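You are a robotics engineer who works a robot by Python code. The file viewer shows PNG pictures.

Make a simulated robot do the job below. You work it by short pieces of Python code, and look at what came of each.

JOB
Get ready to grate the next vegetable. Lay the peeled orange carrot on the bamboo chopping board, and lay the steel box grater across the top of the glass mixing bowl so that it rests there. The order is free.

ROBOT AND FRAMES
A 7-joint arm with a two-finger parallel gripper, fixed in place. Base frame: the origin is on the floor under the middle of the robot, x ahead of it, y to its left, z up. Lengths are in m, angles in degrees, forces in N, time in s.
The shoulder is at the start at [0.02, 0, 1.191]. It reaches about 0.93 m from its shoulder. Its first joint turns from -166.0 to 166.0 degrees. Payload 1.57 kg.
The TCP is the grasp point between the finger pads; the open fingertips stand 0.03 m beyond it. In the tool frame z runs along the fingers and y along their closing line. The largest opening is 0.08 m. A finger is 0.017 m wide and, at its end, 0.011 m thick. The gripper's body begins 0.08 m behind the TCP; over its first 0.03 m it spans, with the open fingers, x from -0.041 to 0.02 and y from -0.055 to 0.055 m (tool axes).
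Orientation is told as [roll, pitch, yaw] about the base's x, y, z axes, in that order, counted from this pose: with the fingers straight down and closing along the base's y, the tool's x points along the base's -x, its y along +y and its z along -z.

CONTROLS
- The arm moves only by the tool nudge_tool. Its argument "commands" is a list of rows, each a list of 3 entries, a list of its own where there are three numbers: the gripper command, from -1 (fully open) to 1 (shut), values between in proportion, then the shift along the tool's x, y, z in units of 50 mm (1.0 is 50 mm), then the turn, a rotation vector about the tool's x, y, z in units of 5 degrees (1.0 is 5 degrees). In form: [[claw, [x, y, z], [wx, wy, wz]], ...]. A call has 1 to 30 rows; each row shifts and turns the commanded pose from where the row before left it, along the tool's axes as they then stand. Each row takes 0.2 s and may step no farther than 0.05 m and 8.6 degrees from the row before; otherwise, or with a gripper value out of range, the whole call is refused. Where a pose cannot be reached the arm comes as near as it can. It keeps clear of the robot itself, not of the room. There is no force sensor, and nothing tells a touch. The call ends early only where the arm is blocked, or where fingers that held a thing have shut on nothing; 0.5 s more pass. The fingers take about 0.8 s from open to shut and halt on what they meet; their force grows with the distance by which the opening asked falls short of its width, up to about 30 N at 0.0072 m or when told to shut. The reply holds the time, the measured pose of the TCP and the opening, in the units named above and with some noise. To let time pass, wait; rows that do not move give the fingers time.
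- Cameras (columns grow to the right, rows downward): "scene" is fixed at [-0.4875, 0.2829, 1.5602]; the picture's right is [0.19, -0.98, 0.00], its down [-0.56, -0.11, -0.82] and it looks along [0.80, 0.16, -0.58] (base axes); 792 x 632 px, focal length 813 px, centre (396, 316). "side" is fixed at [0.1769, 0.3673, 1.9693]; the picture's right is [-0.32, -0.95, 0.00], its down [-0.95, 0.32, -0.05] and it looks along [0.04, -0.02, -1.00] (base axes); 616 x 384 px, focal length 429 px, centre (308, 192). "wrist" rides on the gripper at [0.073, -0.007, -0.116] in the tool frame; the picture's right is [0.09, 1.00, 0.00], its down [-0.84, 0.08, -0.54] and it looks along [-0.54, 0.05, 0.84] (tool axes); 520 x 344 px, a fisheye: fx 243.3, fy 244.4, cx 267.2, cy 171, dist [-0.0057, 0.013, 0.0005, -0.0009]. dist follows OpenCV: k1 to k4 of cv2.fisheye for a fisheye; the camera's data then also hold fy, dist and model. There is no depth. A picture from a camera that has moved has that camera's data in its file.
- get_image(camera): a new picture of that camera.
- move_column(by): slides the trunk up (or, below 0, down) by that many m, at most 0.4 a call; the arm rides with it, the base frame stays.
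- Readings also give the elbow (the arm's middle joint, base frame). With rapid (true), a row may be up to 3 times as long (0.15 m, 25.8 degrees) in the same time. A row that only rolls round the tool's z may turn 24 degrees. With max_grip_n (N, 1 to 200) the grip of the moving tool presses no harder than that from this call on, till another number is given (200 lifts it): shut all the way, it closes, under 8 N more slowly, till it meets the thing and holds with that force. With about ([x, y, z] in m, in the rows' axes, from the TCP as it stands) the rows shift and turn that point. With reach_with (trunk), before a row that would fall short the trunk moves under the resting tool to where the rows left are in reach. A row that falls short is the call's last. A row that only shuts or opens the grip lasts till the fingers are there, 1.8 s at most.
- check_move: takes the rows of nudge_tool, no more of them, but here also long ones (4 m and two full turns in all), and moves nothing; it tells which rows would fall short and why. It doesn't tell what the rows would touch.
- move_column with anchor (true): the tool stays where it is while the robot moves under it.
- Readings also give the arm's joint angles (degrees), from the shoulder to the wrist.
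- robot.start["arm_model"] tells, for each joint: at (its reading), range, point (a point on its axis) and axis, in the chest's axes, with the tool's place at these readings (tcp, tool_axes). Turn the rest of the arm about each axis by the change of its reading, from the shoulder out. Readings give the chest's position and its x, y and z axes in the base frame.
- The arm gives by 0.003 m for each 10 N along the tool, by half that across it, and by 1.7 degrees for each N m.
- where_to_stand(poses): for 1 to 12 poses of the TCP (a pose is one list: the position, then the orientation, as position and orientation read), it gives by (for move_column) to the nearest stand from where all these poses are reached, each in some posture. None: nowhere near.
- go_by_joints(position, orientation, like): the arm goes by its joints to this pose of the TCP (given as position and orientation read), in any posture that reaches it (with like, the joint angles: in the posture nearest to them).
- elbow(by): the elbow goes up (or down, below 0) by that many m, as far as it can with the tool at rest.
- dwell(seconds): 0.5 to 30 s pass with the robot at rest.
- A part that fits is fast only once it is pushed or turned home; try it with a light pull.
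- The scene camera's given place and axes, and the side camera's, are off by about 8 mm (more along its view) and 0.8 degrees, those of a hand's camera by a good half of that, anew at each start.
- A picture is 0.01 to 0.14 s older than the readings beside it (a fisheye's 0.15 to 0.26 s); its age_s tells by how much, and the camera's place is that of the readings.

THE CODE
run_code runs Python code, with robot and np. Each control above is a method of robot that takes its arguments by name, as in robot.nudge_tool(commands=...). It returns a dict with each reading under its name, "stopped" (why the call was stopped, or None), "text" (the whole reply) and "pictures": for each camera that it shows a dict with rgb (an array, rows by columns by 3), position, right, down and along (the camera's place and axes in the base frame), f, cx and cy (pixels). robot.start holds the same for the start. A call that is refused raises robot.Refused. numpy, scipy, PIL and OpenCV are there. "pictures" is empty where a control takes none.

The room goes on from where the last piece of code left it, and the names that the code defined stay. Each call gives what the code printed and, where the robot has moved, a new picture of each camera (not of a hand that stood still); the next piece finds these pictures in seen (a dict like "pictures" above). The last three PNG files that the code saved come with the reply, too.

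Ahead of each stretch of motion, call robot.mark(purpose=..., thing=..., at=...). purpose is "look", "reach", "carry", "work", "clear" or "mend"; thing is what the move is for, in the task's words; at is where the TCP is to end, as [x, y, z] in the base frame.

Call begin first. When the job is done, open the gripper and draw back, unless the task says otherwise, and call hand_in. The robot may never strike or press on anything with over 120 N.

Request:
begin()

```text
The code runs in /workdir/runs/start0.
t: 0.0
position: [0.4457, 0.2056, 1.235]
orientation: [0.0, 0.0, 0.0]
width: 0.08
joint angles: [-20.6, 16.9, 6.5, 89.9, -2.0, 73.3, 27.4]
elbow: [0.1467, 0.0528, 1.5251]
trunk travel left (down, up): [-0.371, 0.109]
chest position: [0.0017, 0.0003, 1.1901]
chest axes: [[1.0, 0.0, 0.0], [0.0, 1.0, 0.0], [0.0, 0.0, 1.0]]
at 0 s; pictures: scene, wrist, side
```

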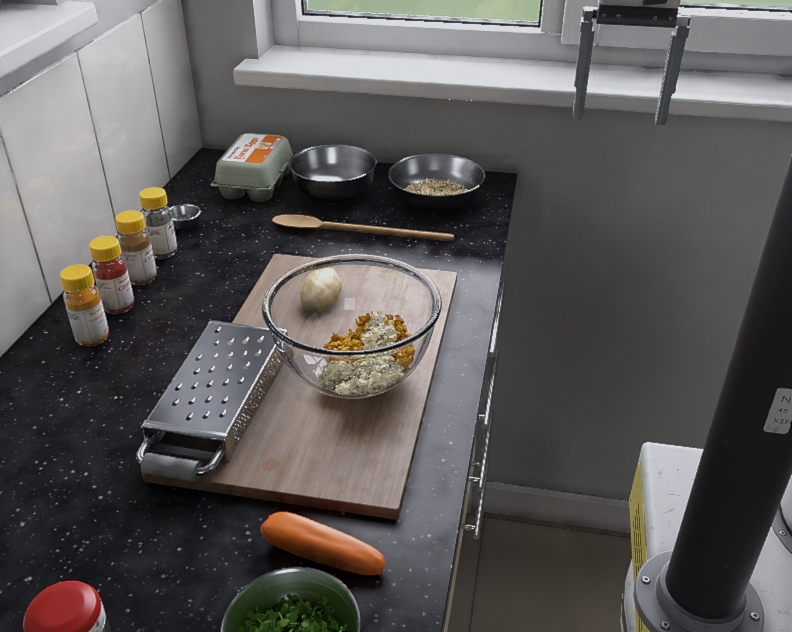

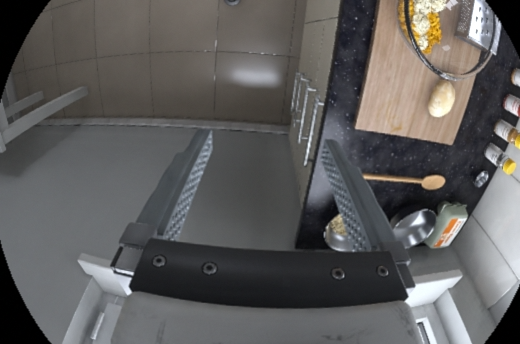

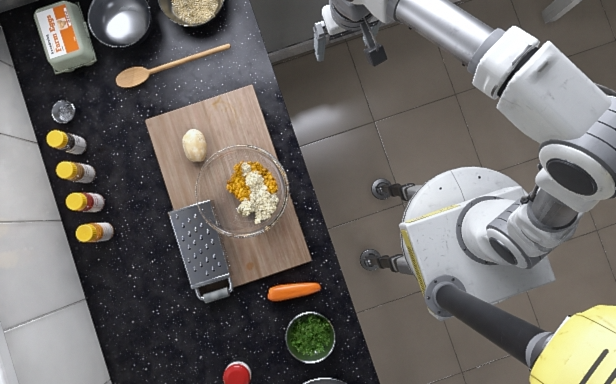

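```python
from PIL import Image
import json
S=robot.start
print(S.keys())
for k,v in S.items():
    if k not in('pictures',): print(k,v)
P=S['pictures']
for c,p in P.items():
    print(c,{k:v for k,v in p.items() if k!='rgb'})
def crop(p,box,s,name):
    im=Image.fromarray(p['rgb']).crop(box)
    im=im.resize((int(im.width*s),int(im.height*s)),Image.LANCZOS); im.save(name)
crop(P['scene'],(120,230,470,600),3.5,'a.png')
crop(P['side'],(130,70,350,330),5,'b.png')
crop(P['wrist'],(340,0,520,160),6,'c.png')
```

```text
dict_keys(['stopped', 'text', 't', 'position', 'orientation', 'width', 'joint angles', 'elbow', 'trunk travel left (down, up)', 'chest position', 'chest axes', 'pictures', 'arm_model'])
stopped None
text t: 0.0
position: [0.4457, 0.2056, 1.235]
orientation: [0.0, 0.0, 0.0]
width: 0.08
joint angles: [-20.6, 16.9, 6.5, 89.9, -2.0, 73.3, 27.4]
elbow: [0.1467, 0.0528, 1.5251]
trunk travel left (down, up): [-0.371, 0.109]
chest position: [0.0017, 0.0003, 1.1901]
chest axes: [[1.0, 0.0, 0.0], [0.0, 1.0, 0.0], [0.0, 0.0, 1.0]]
t 0.0
position [0.4457, 0.2056, 1.235]
orientation [0.0, 0.0, 0.0]
width 0.08
joint angles [-20.6, 16.9, 6.5, 89.9, -2.0, 73.3, 27.4]
elbow [0.1467, 0.0528, 1.5251]
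trunk travel left (down, up) [-0.371, 0.109]
chest position [0.0017, 0.0003, 1.1901]
chest axes [[1.0, 0.0, 0.0], [0.0, 1.0, 0.0], [0.0, 0.0, 1.0]]
arm_model {'at': [-20.6, 16.9, 6.5, 89.92, -1.97, 73.28, 27.39], 'range': [[-164.0, 164.0], [-84.0, 118.0], [-147.0, 147.0], [2.0, 147.0], [-164.0, 164.0], [-115.0, 115.0], [-172.0, 172.0]], 'point': [[0.02, 0.0, -0.14], [0.02, 0.0, 0.0], [0.0494, 0.0111, 0.1033], [0.1471, 0.0519, 0.3346], [0.2488, 0.1033, 0.336], [0.4455, 0.2052, 0.2695], [0.4455, 0.2052, 0.1995]], 'axis': [[0.0, 0.0, -1.0], [-0.3519, 0.9361, 0.0], [0.2722, 0.1023, 0.9568], [-0.451, 0.8919, 0.0329], [0.8504, 0.4406, -0.2876], [-0.4601, 0.8879, -0.0001], [0.0001, 0.0, -1.0]], 'slides': [False, False, False, False, False, False, False], 'tcp': [0.4455, 0.2052, 0.0445], 'tool_axes': [[-1.0, 0.0, -0.0001], [0.0, 1.0, 0.0], [0.0001, 0.0, -1.0]]}
scene {'position': array([-0.4875,  0.2829,  1.5602]), 'right': array([ 0.1929, -0.9812,  0.    ]), 'down': array([-0.5646, -0.111 , -0.8178]), 'along': array([ 0.8025,  0.1578, -0.5755]), 'f': 812.9, 'cx': 396.0, 'cy': 316.0, 'age_s': 0.102}
wrist {'position': array([0.3731, 0.1977, 1.3509]), 'right': array([-9.150e-02,  9.958e-01,  2.000e-04]), 'down': array([0.8369, 0.0768, 0.5418]), 'along': array([ 0.5395,  0.0498, -0.8405]), 'f': 243.3, 'cx': 267.2, 'cy': 171.0, 'fy': 244.4, 'dist': array([-0.0057,  0.013 ,  0.0005, -0.0009]), 'model': 'fisheye', 'age_s': 0.215}
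side {'position': array([0.1769, 0.3673, 1.9693]), 'right': array([-0.3221, -0.9467,  0.    ]), 'down': array([-0.9457,  0.3218, -0.047 ]), 'along': array([ 0.0444, -0.0151, -0.9989]), 'f': 428.7, 'cx': 308.0, 'cy': 192.0, 'age_s': 0.078}
at 0 s; pictures: a.png, b.png, c.png
```

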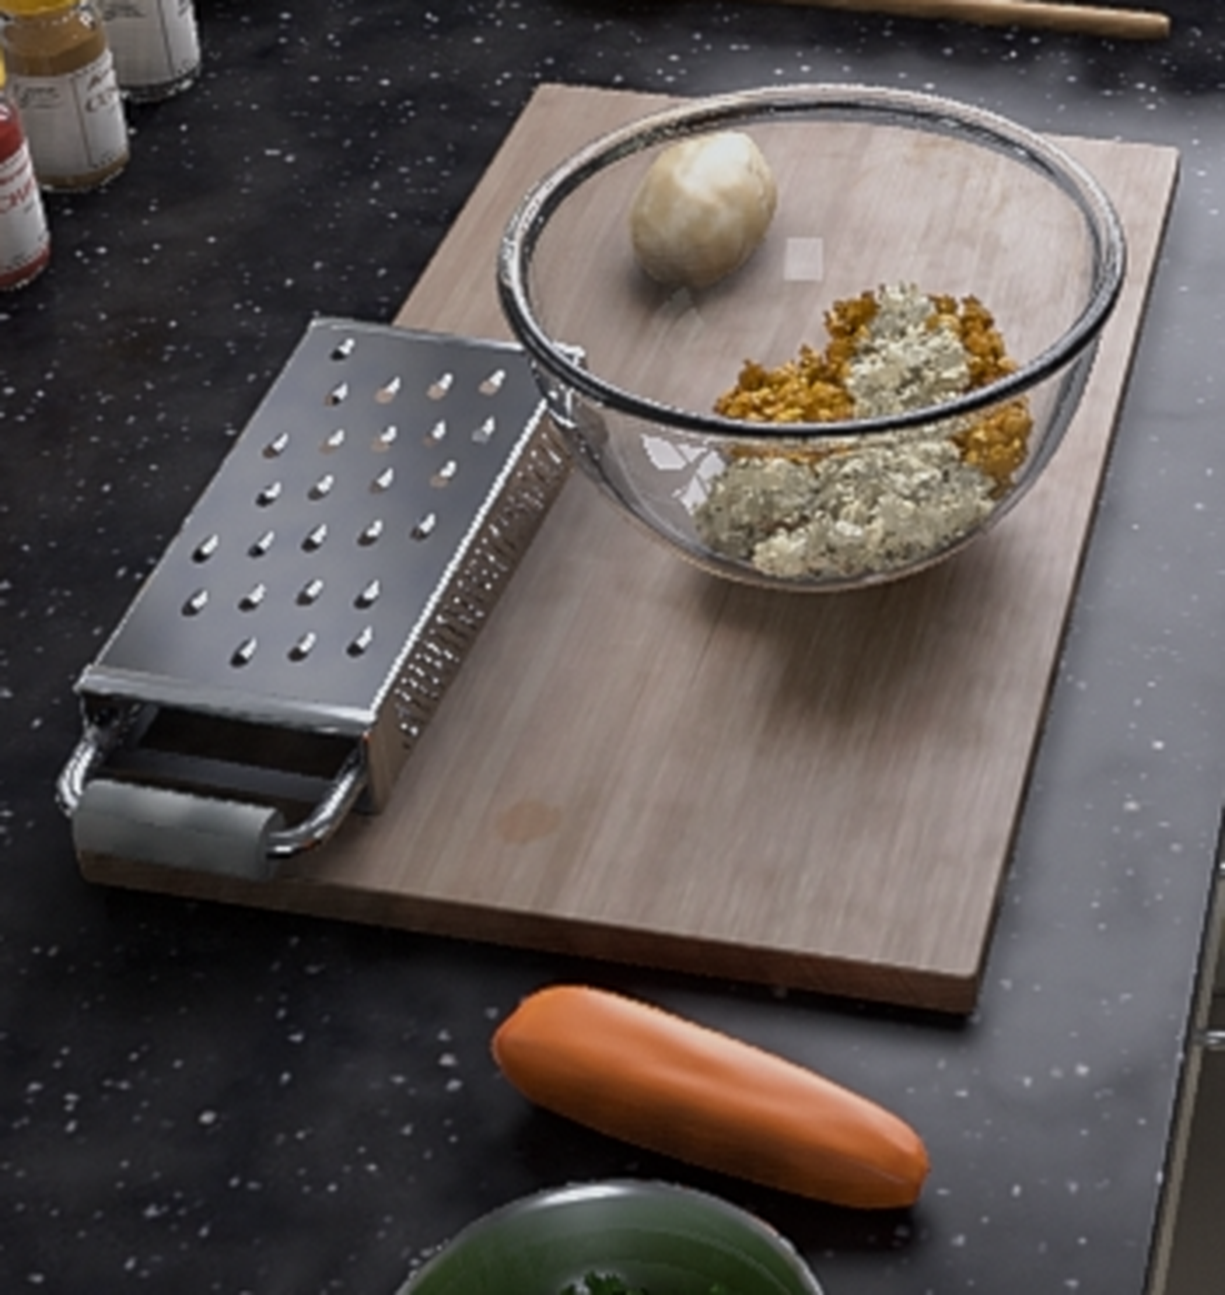

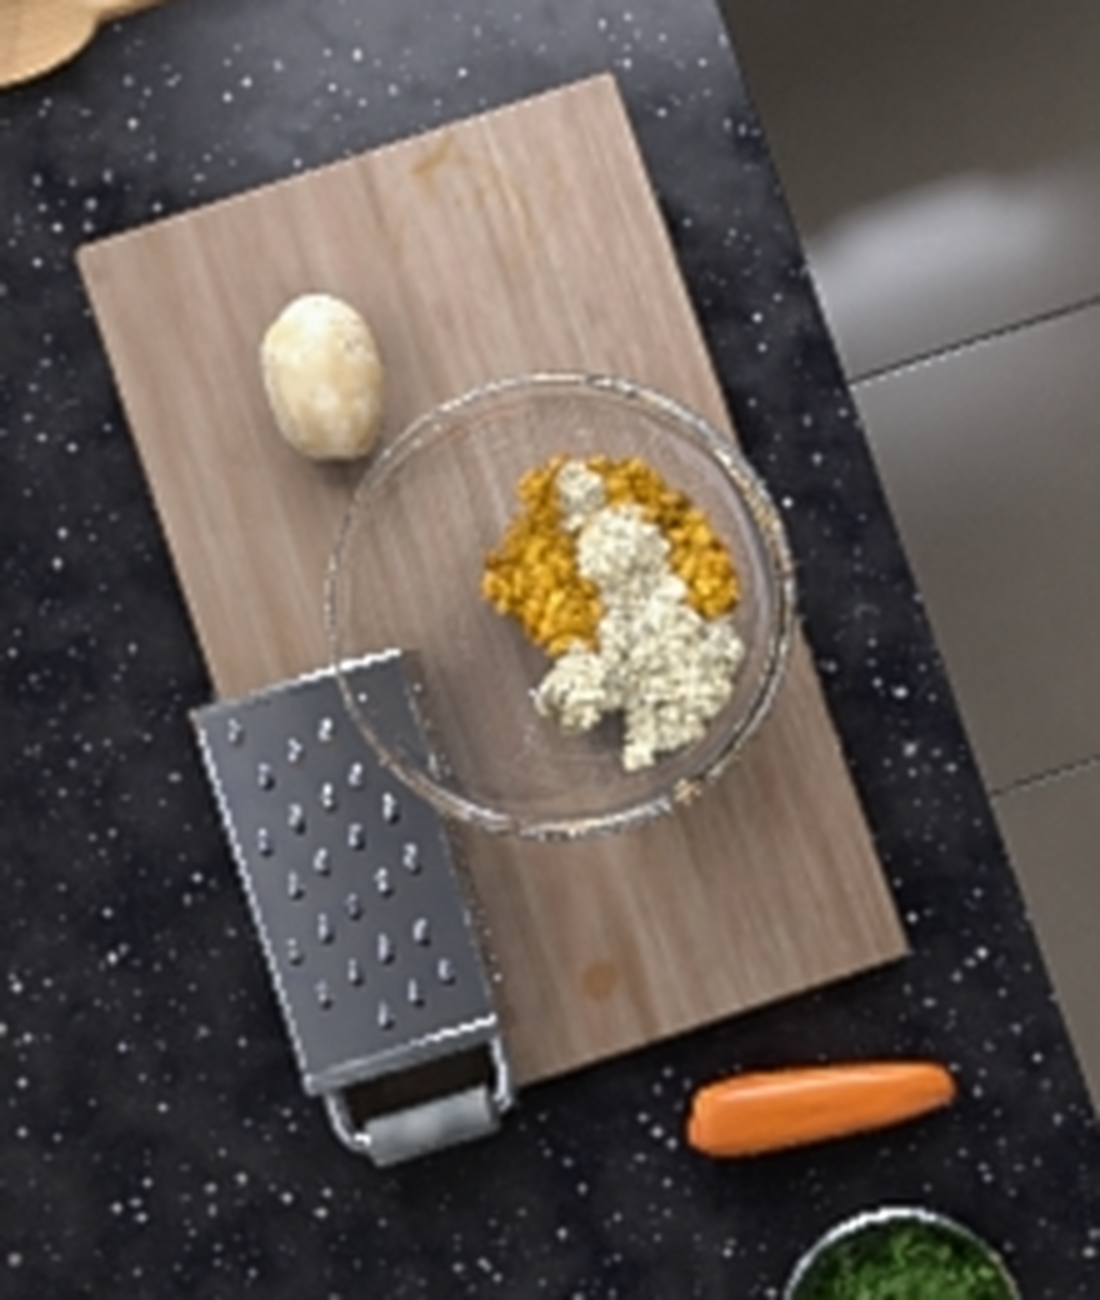

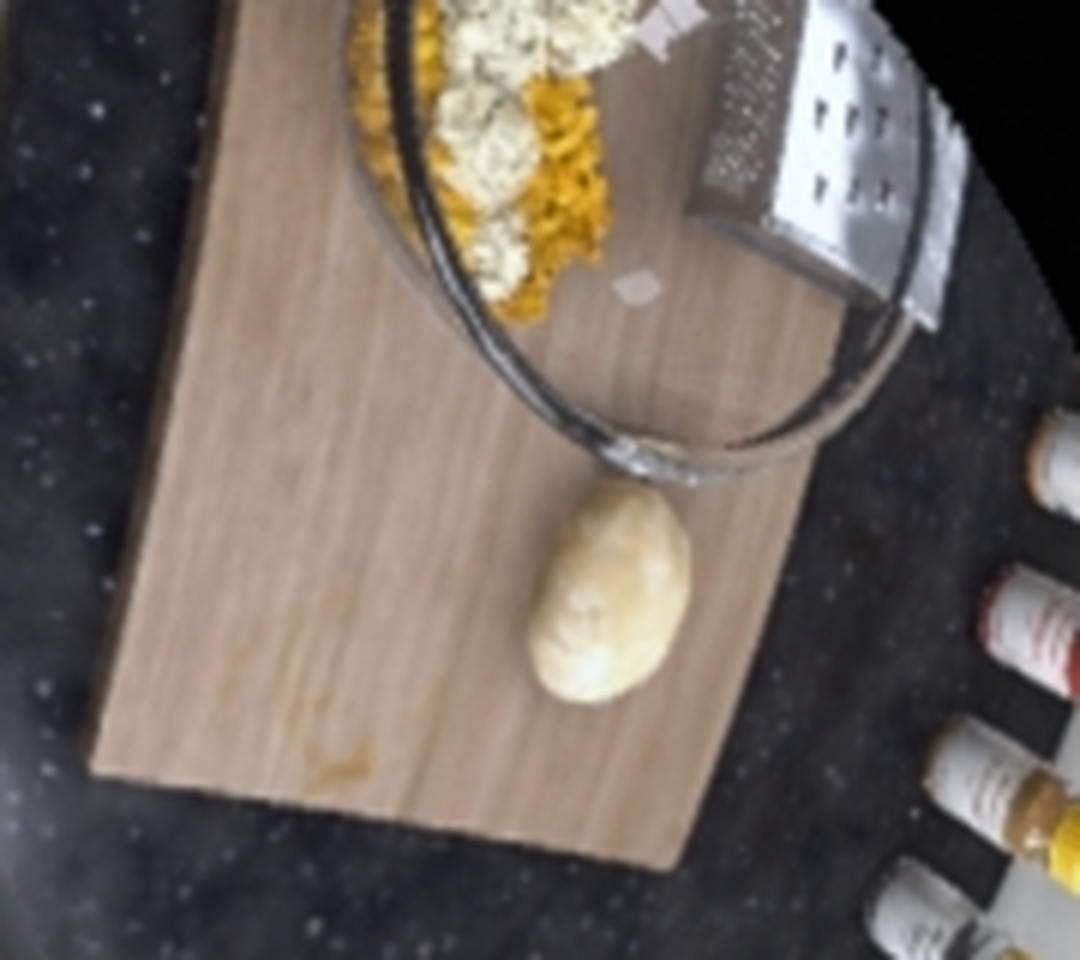

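```python
import cv2
from scipy.spatial.transform import Rotation as Rot
from scipy.optimize import least_squares
def ray(p,uv):
    u,v=uv
    if p.get('model')=='fisheye':
        K=np.array([[p['f'],0,p['cx']],[0,p['fy'],p['cy']],[0,0,1.]])
        x,y=cv2.fisheye.undistortPoints(np.array([[[u,v]]],float),K,np.array(p['dist'],float))[0,0]
    else: x,y=(u-p['cx'])/p['f'],(v-p['cy'])/p['f']
    d=x*np.array(p['right'])+y*np.array(p['down'])+np.array(p['along'])
    return np.array(p['position']),d/np.linalg.norm(d)
def proj(p,X):
    X=np.atleast_2d(X)-p['position']
    c=np.stack([X@p['right'],X@p['down'],X@p['along']],1)
    if p.get('model')=='fisheye':
        r=np.hypot(c[:,0],c[:,1]); th=np.arctan2(r,c[:,2]); k=p['dist']
        td=th*(1+k[0]*th**2+k[1]*th**4+k[2]*th**6+k[3]*th**8)
        return np.stack([p['cx']+p['f']*td*c[:,0]/r,p['cy']+p['fy']*td*c[:,1]/r],1)
    return np.stack([p['cx']+p['f']*c[:,0]/c[:,2],p['cy']+p['f']*c[:,1]/c[:,2]],1)
def tri(obs):
    A=np.zeros((3,3));b=np.zeros(3)
    R=[ray(p,uv) for p,uv in obs]
    for o,d in R:
        M=np.eye(3)-np.outer(d,d);A+=M;b+=M@o
    X=np.linalg.solve(A,b)
    return X,[float(np.linalg.norm(np.cross(X-o,d)).round(4)) for o,d in R]
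def onz(p,uv,z):
    o,d=ray(p,uv);return o+d*(z-o[2])/d[2]
sc=lambda u,v:(120+u/3.5-.5,230+v/3.5-.5)
sd=lambda u,v:(130+u/5-.5,70+v/5-.5)
wr=lambda u,v:(340+u/6-.5,v/6-.5)
np.set_printoptions(precision=4,suppress=True)
pts={'bFL':[sc(541,85),sd(76,252),wr(675,872)],'bFR':[sc(1178,148),sd(611,73),wr(92,770)],'bNR':[sc(975,975),sd(910,952)],
'gFL':[sc(313,319),sd(192,712),wr(935,330)],'gFR':[sc(583,350),sd(405,650),wr(768,220)],'gNL':[sc(80,680),sd(307,1085)],'gNR':[sc(372,718),sd(495,1020)],
'carL':[sc(497,1045),sd(690,1122)],'carR':[sc(927,1170),sd(955,1083)],'pot':[sc(703,208),sd(322,376),wr(610,595)],'handle':[sc(175,830),sd(435,1127)]}
for k,v in pts.items():
    print(k,*tri(list(zip([P['scene'],P['side'],P['wrist']],v))))
crop(P['scene'],(0,100,560,400),2.5,'a.png')
crop(P['side'],(0,0,330,260),4,'b.png')
crop(P['wrist'],(280,0,520,280),4.5,'c.png')
```

```text
bFL [0.5308 0.6741 0.9161] [0.0039, 0.0077, 0.0064]
bFR [0.5282 0.3925 0.9205] [0.0027, 0.0077, 0.0065]
bNR [0.0653 0.393  0.9251] [0.0035, 0.0035]
gFL [0.2902 0.6782 0.9564] [0.0049, 0.0066, 0.006]
gFR [0.2852 0.5735 0.9615] [0.0043, 0.0065, 0.0056]
gNL [0.1011 0.681  0.957 ] [0.0017, 0.0017]
gNR [0.1017 0.5869 0.9577] [0.0029, 0.0029]
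carL [0.0211 0.5226 0.9163] [0.002, 0.002]
carR [-0.0018  0.3931  0.9214] [0.0033, 0.0033]
pot [0.4281 0.5732 0.9308] [0.004, 0.0077, 0.0055]
handle [0.0615 0.6347 0.9405] [0.0017, 0.0017]
at 0 s; pictures: a.png, b.png, c.png
```

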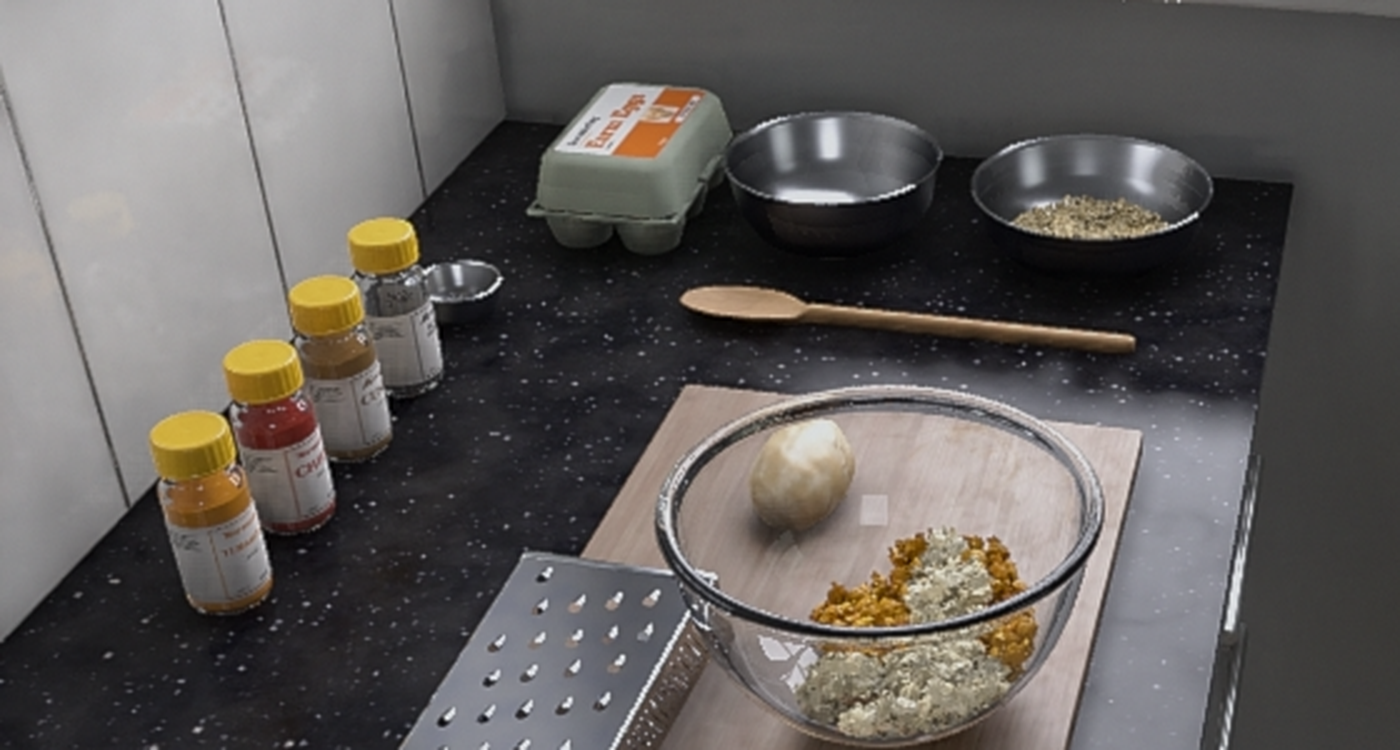

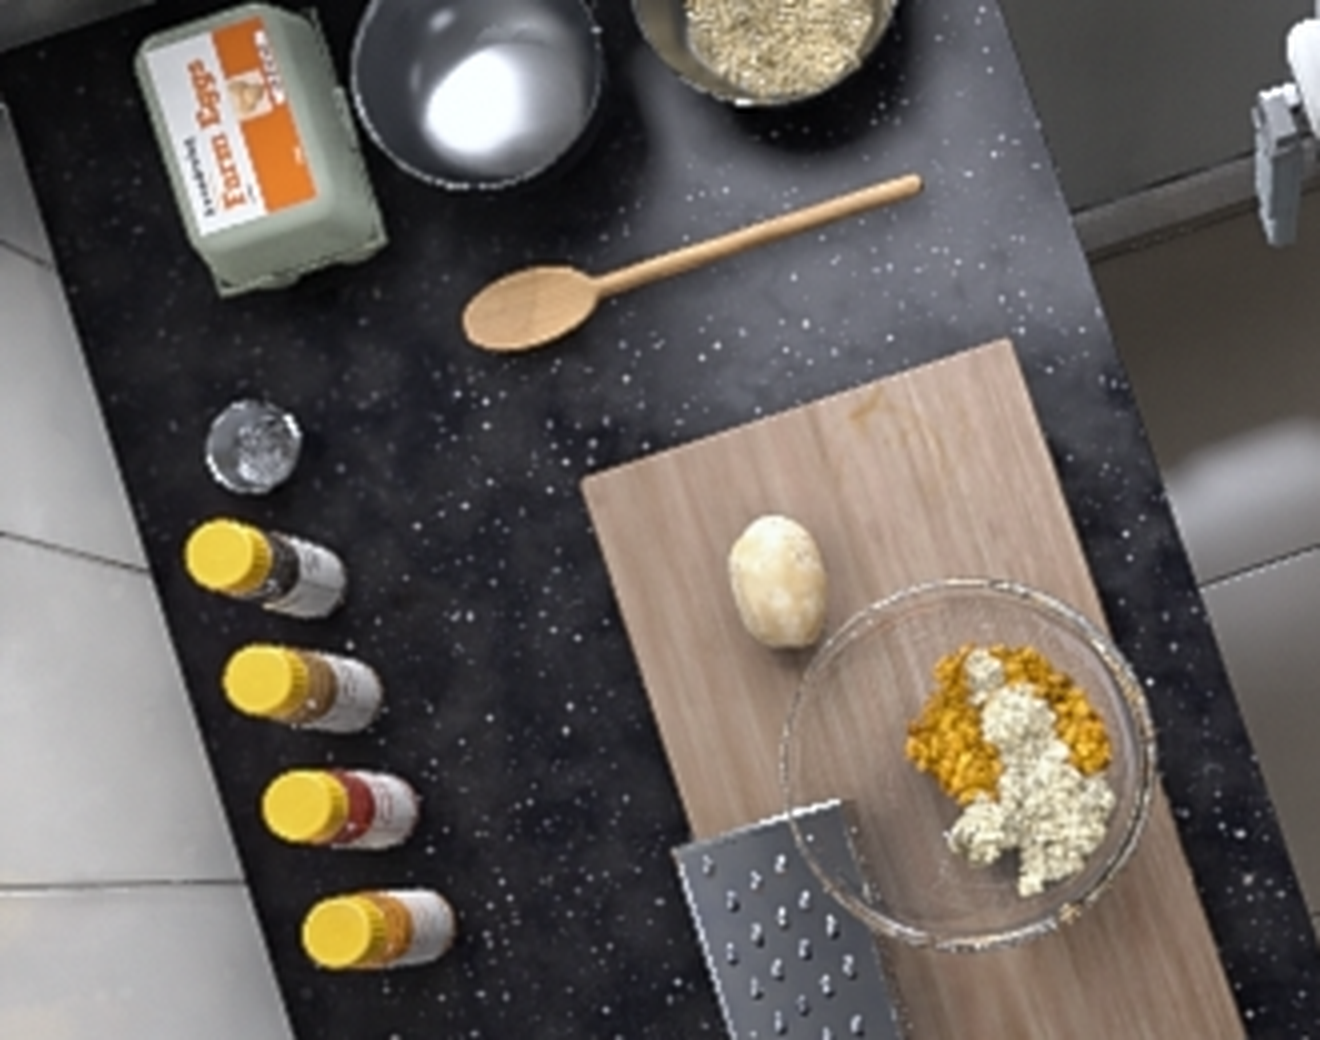

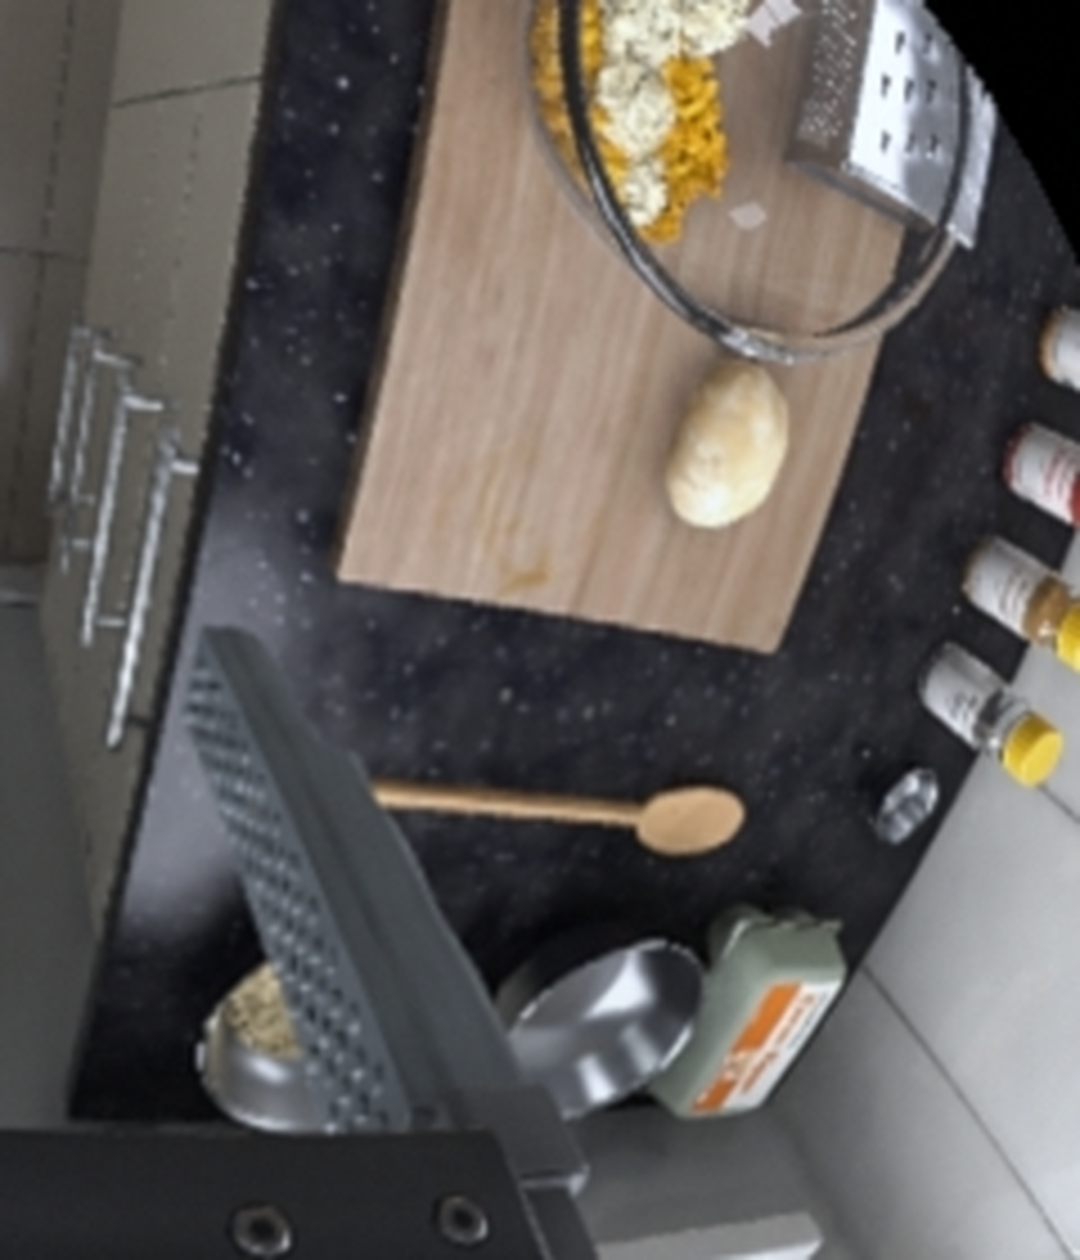

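```python
def avg(cam,n=6):
    L=[robot.get_image(camera=cam) for _ in range(n)]
    p=dict(L[-1]['pictures'][cam])
    p['rgb']=np.mean([l['pictures'][cam]['rgb'].astype(float) for l in L],0).round().astype(np.uint8)
    for k in('position','right','down','along'): p[k]=np.mean([l['pictures'][cam][k] for l in L],0)
    return p
r=robot.get_image(camera='scene');print(r.keys(),r['text'])
P0={c:avg(c) for c in('scene','side','wrist')}
print(robot.get_image(camera='scene')['text'])
crop(P0['scene'],(125,400,255,500),10,'a.png')
crop(P0['side'],(155,185,255,315),10,'b.png')
im=Image.new('RGB',(1600,800))
im.paste(Image.fromarray(P0['scene']['rgb']).crop((560,40,680,140)).resize((960,800),Image.LANCZOS),(0,0))
im.paste(Image.fromarray(P0['side']['rgb']).crop((310,0,390,100)).resize((640,800),Image.LANCZOS),(960,0));im.save('c.png')
```

```text
dict_keys(['stopped', 'text', 'taken', 'pictures']) taken
taken
at 0 s; pictures: a.png, b.png, c.png
```

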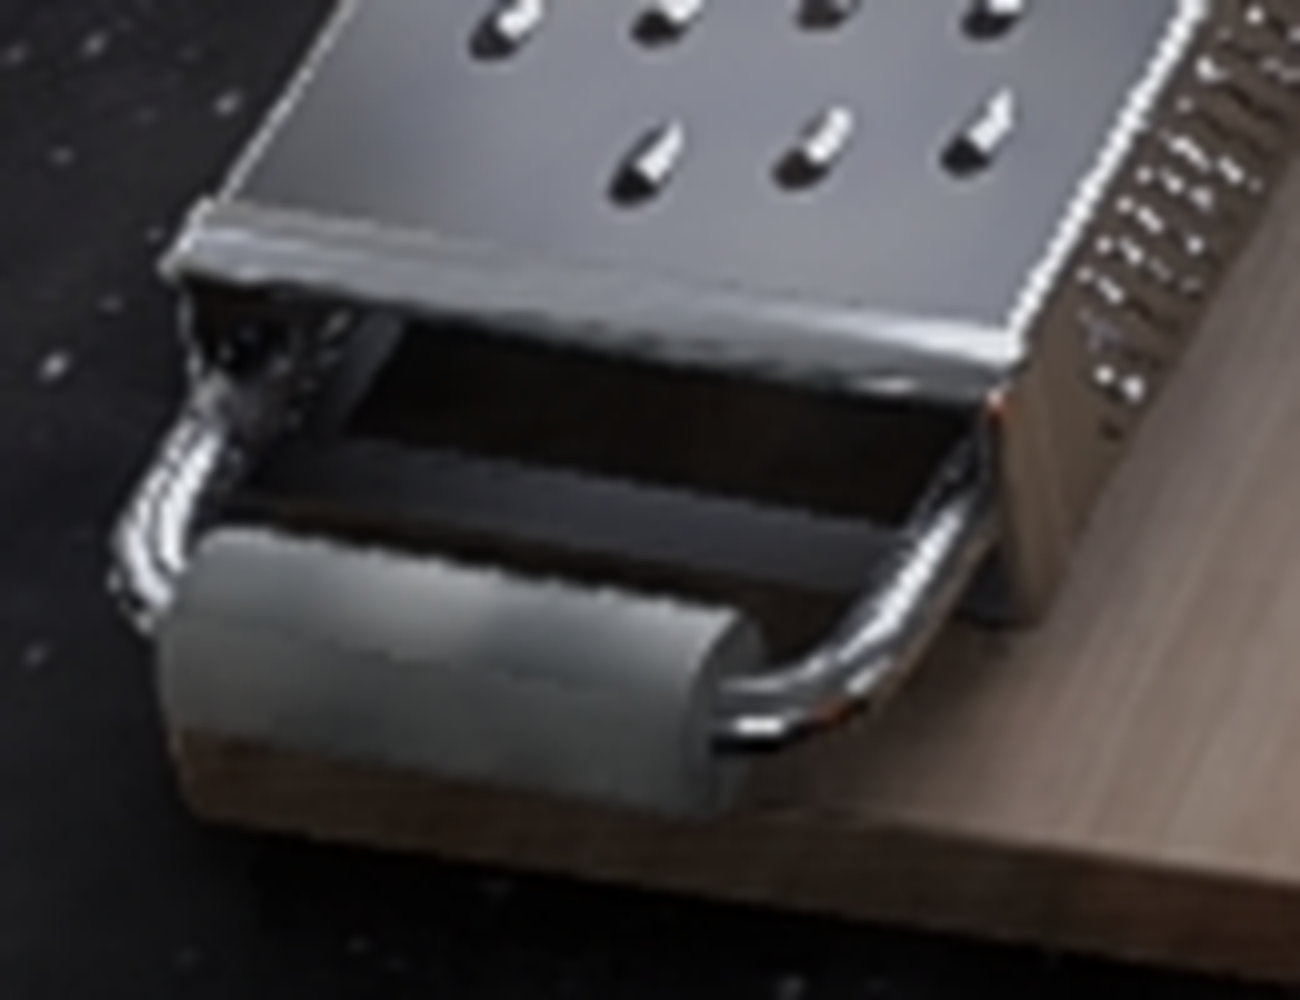

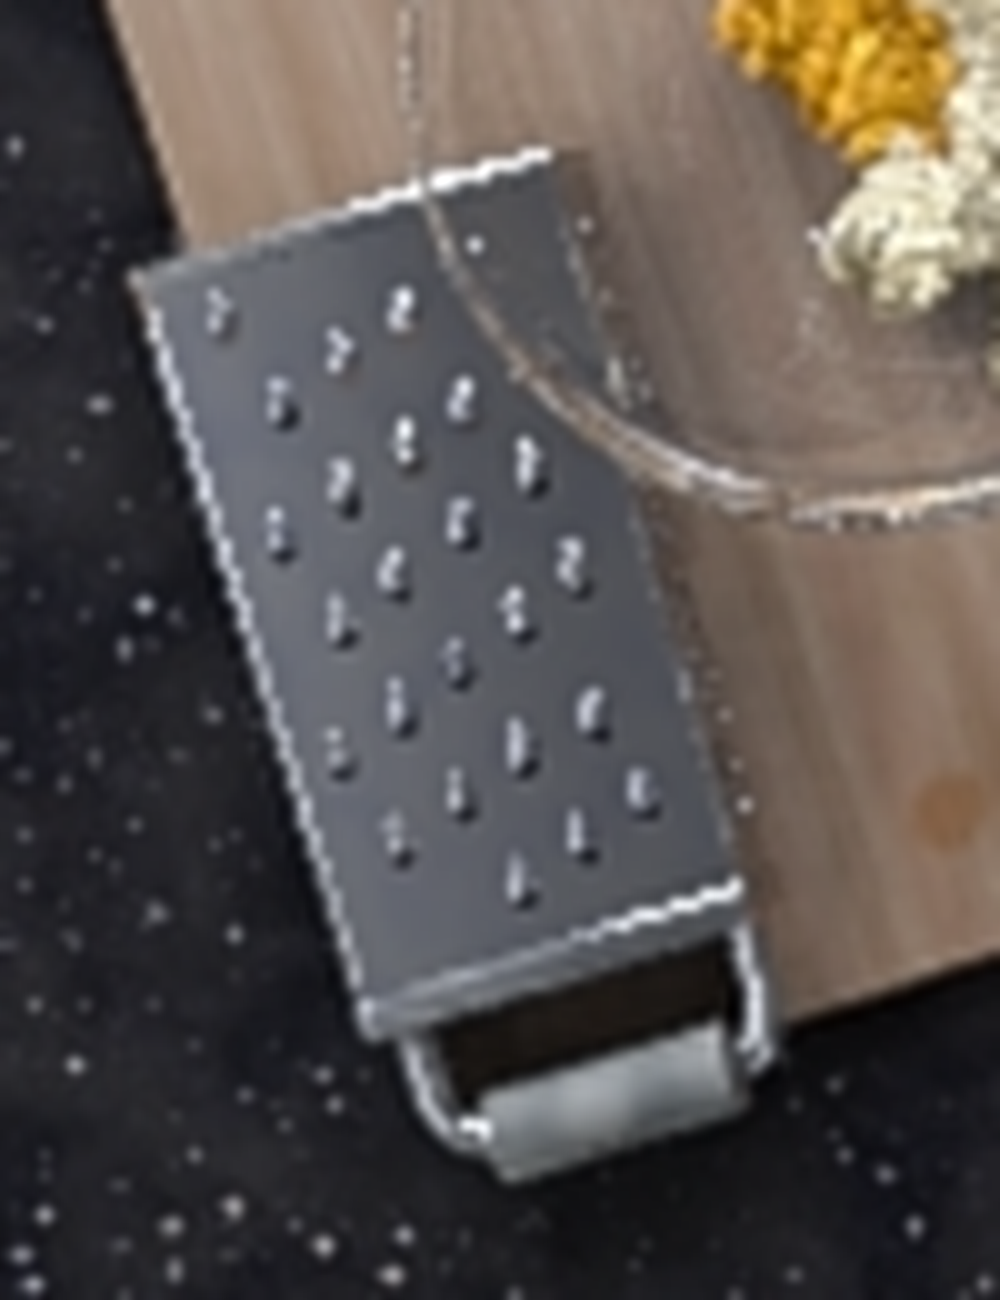

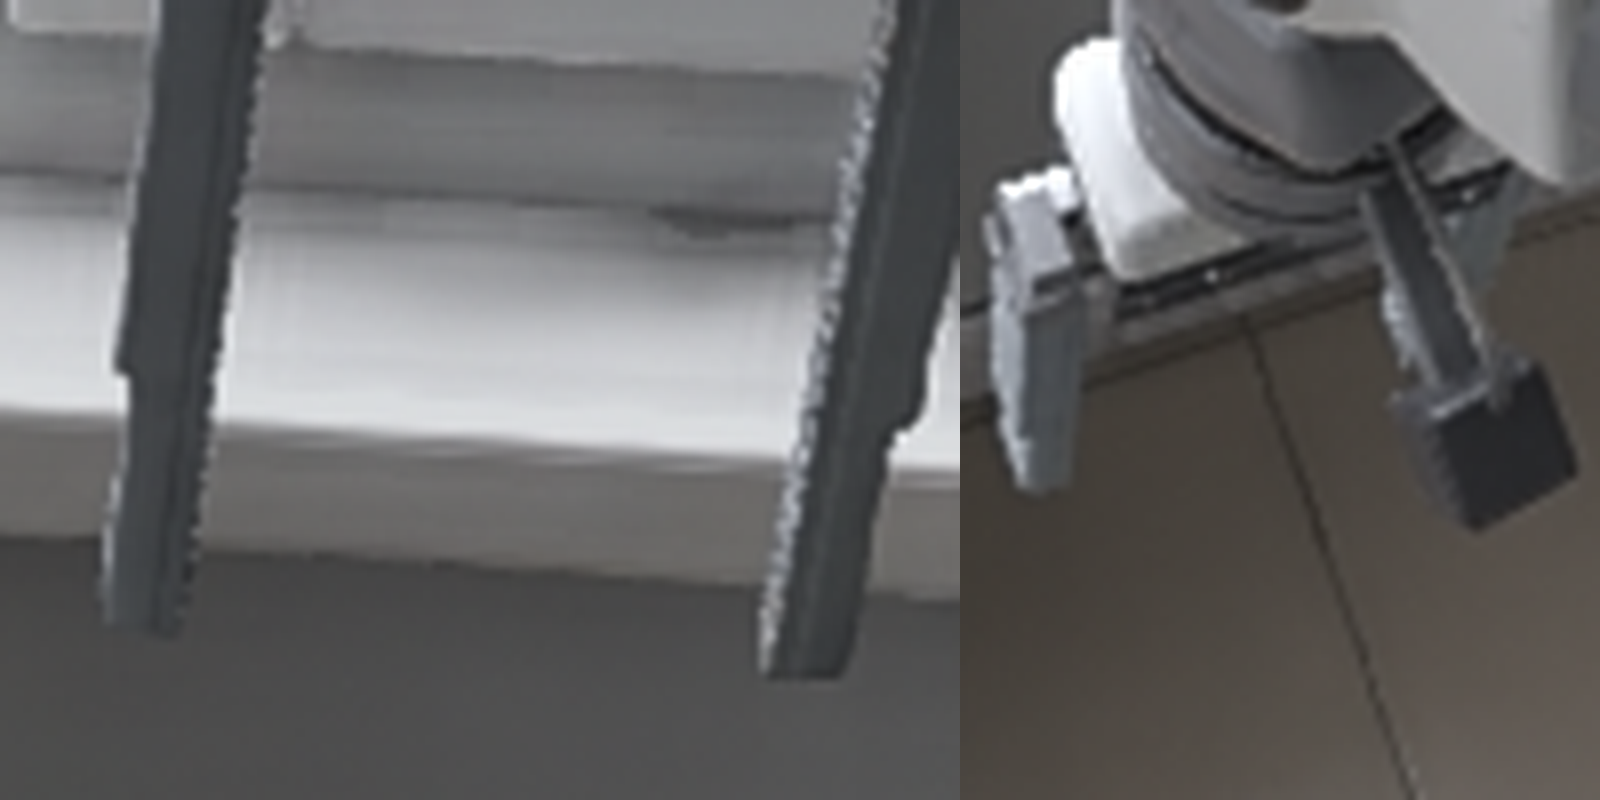

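```python
def cv(box0,s): return lambda u,v:(box0[0]+u/s-.5,box0[1]+v/s-.5)
def fix(p,d):
    q=dict(p);R=np.stack([p['right'],p['down'],p['along']],1)
    q['position']=np.array(p['position'])+R@d[:3]
    R2=R@Rot.from_rotvec(d[3:]).as_matrix()
    q['right'],q['down'],q['along']=R2.T
    return q
tips=np.array([[.4455-.007,.2052+.0455,1.2048],[.4455-.007,.2052-.0455,1.2048]])
for c in P0: print(c,proj(P0[c],tips))
print(cv((560,40),8)(148,633),cv((560,40),8)(805,679),cv((310,0),8)(77,492))
crop(P0['wrist'],(170,110,370,200),7,'a.png')
crop(P0['scene'],(250,240,455,410),6,'b.png')
crop(P0['side'],(185,135,300,250),10,'c.png')
```

```text
scene [[577.3006 118.8486]
 [658.3026 124.6447]]
side [[322.4129  54.6315]
 [369.8334  38.7463]]
wrist [[335.721  141.0425]
 [201.2578 129.7002]]
(578.0, 118.625) (660.125, 124.375) (319.125, 61.0)
at 0 s; pictures: a.png, b.png, c.png
```

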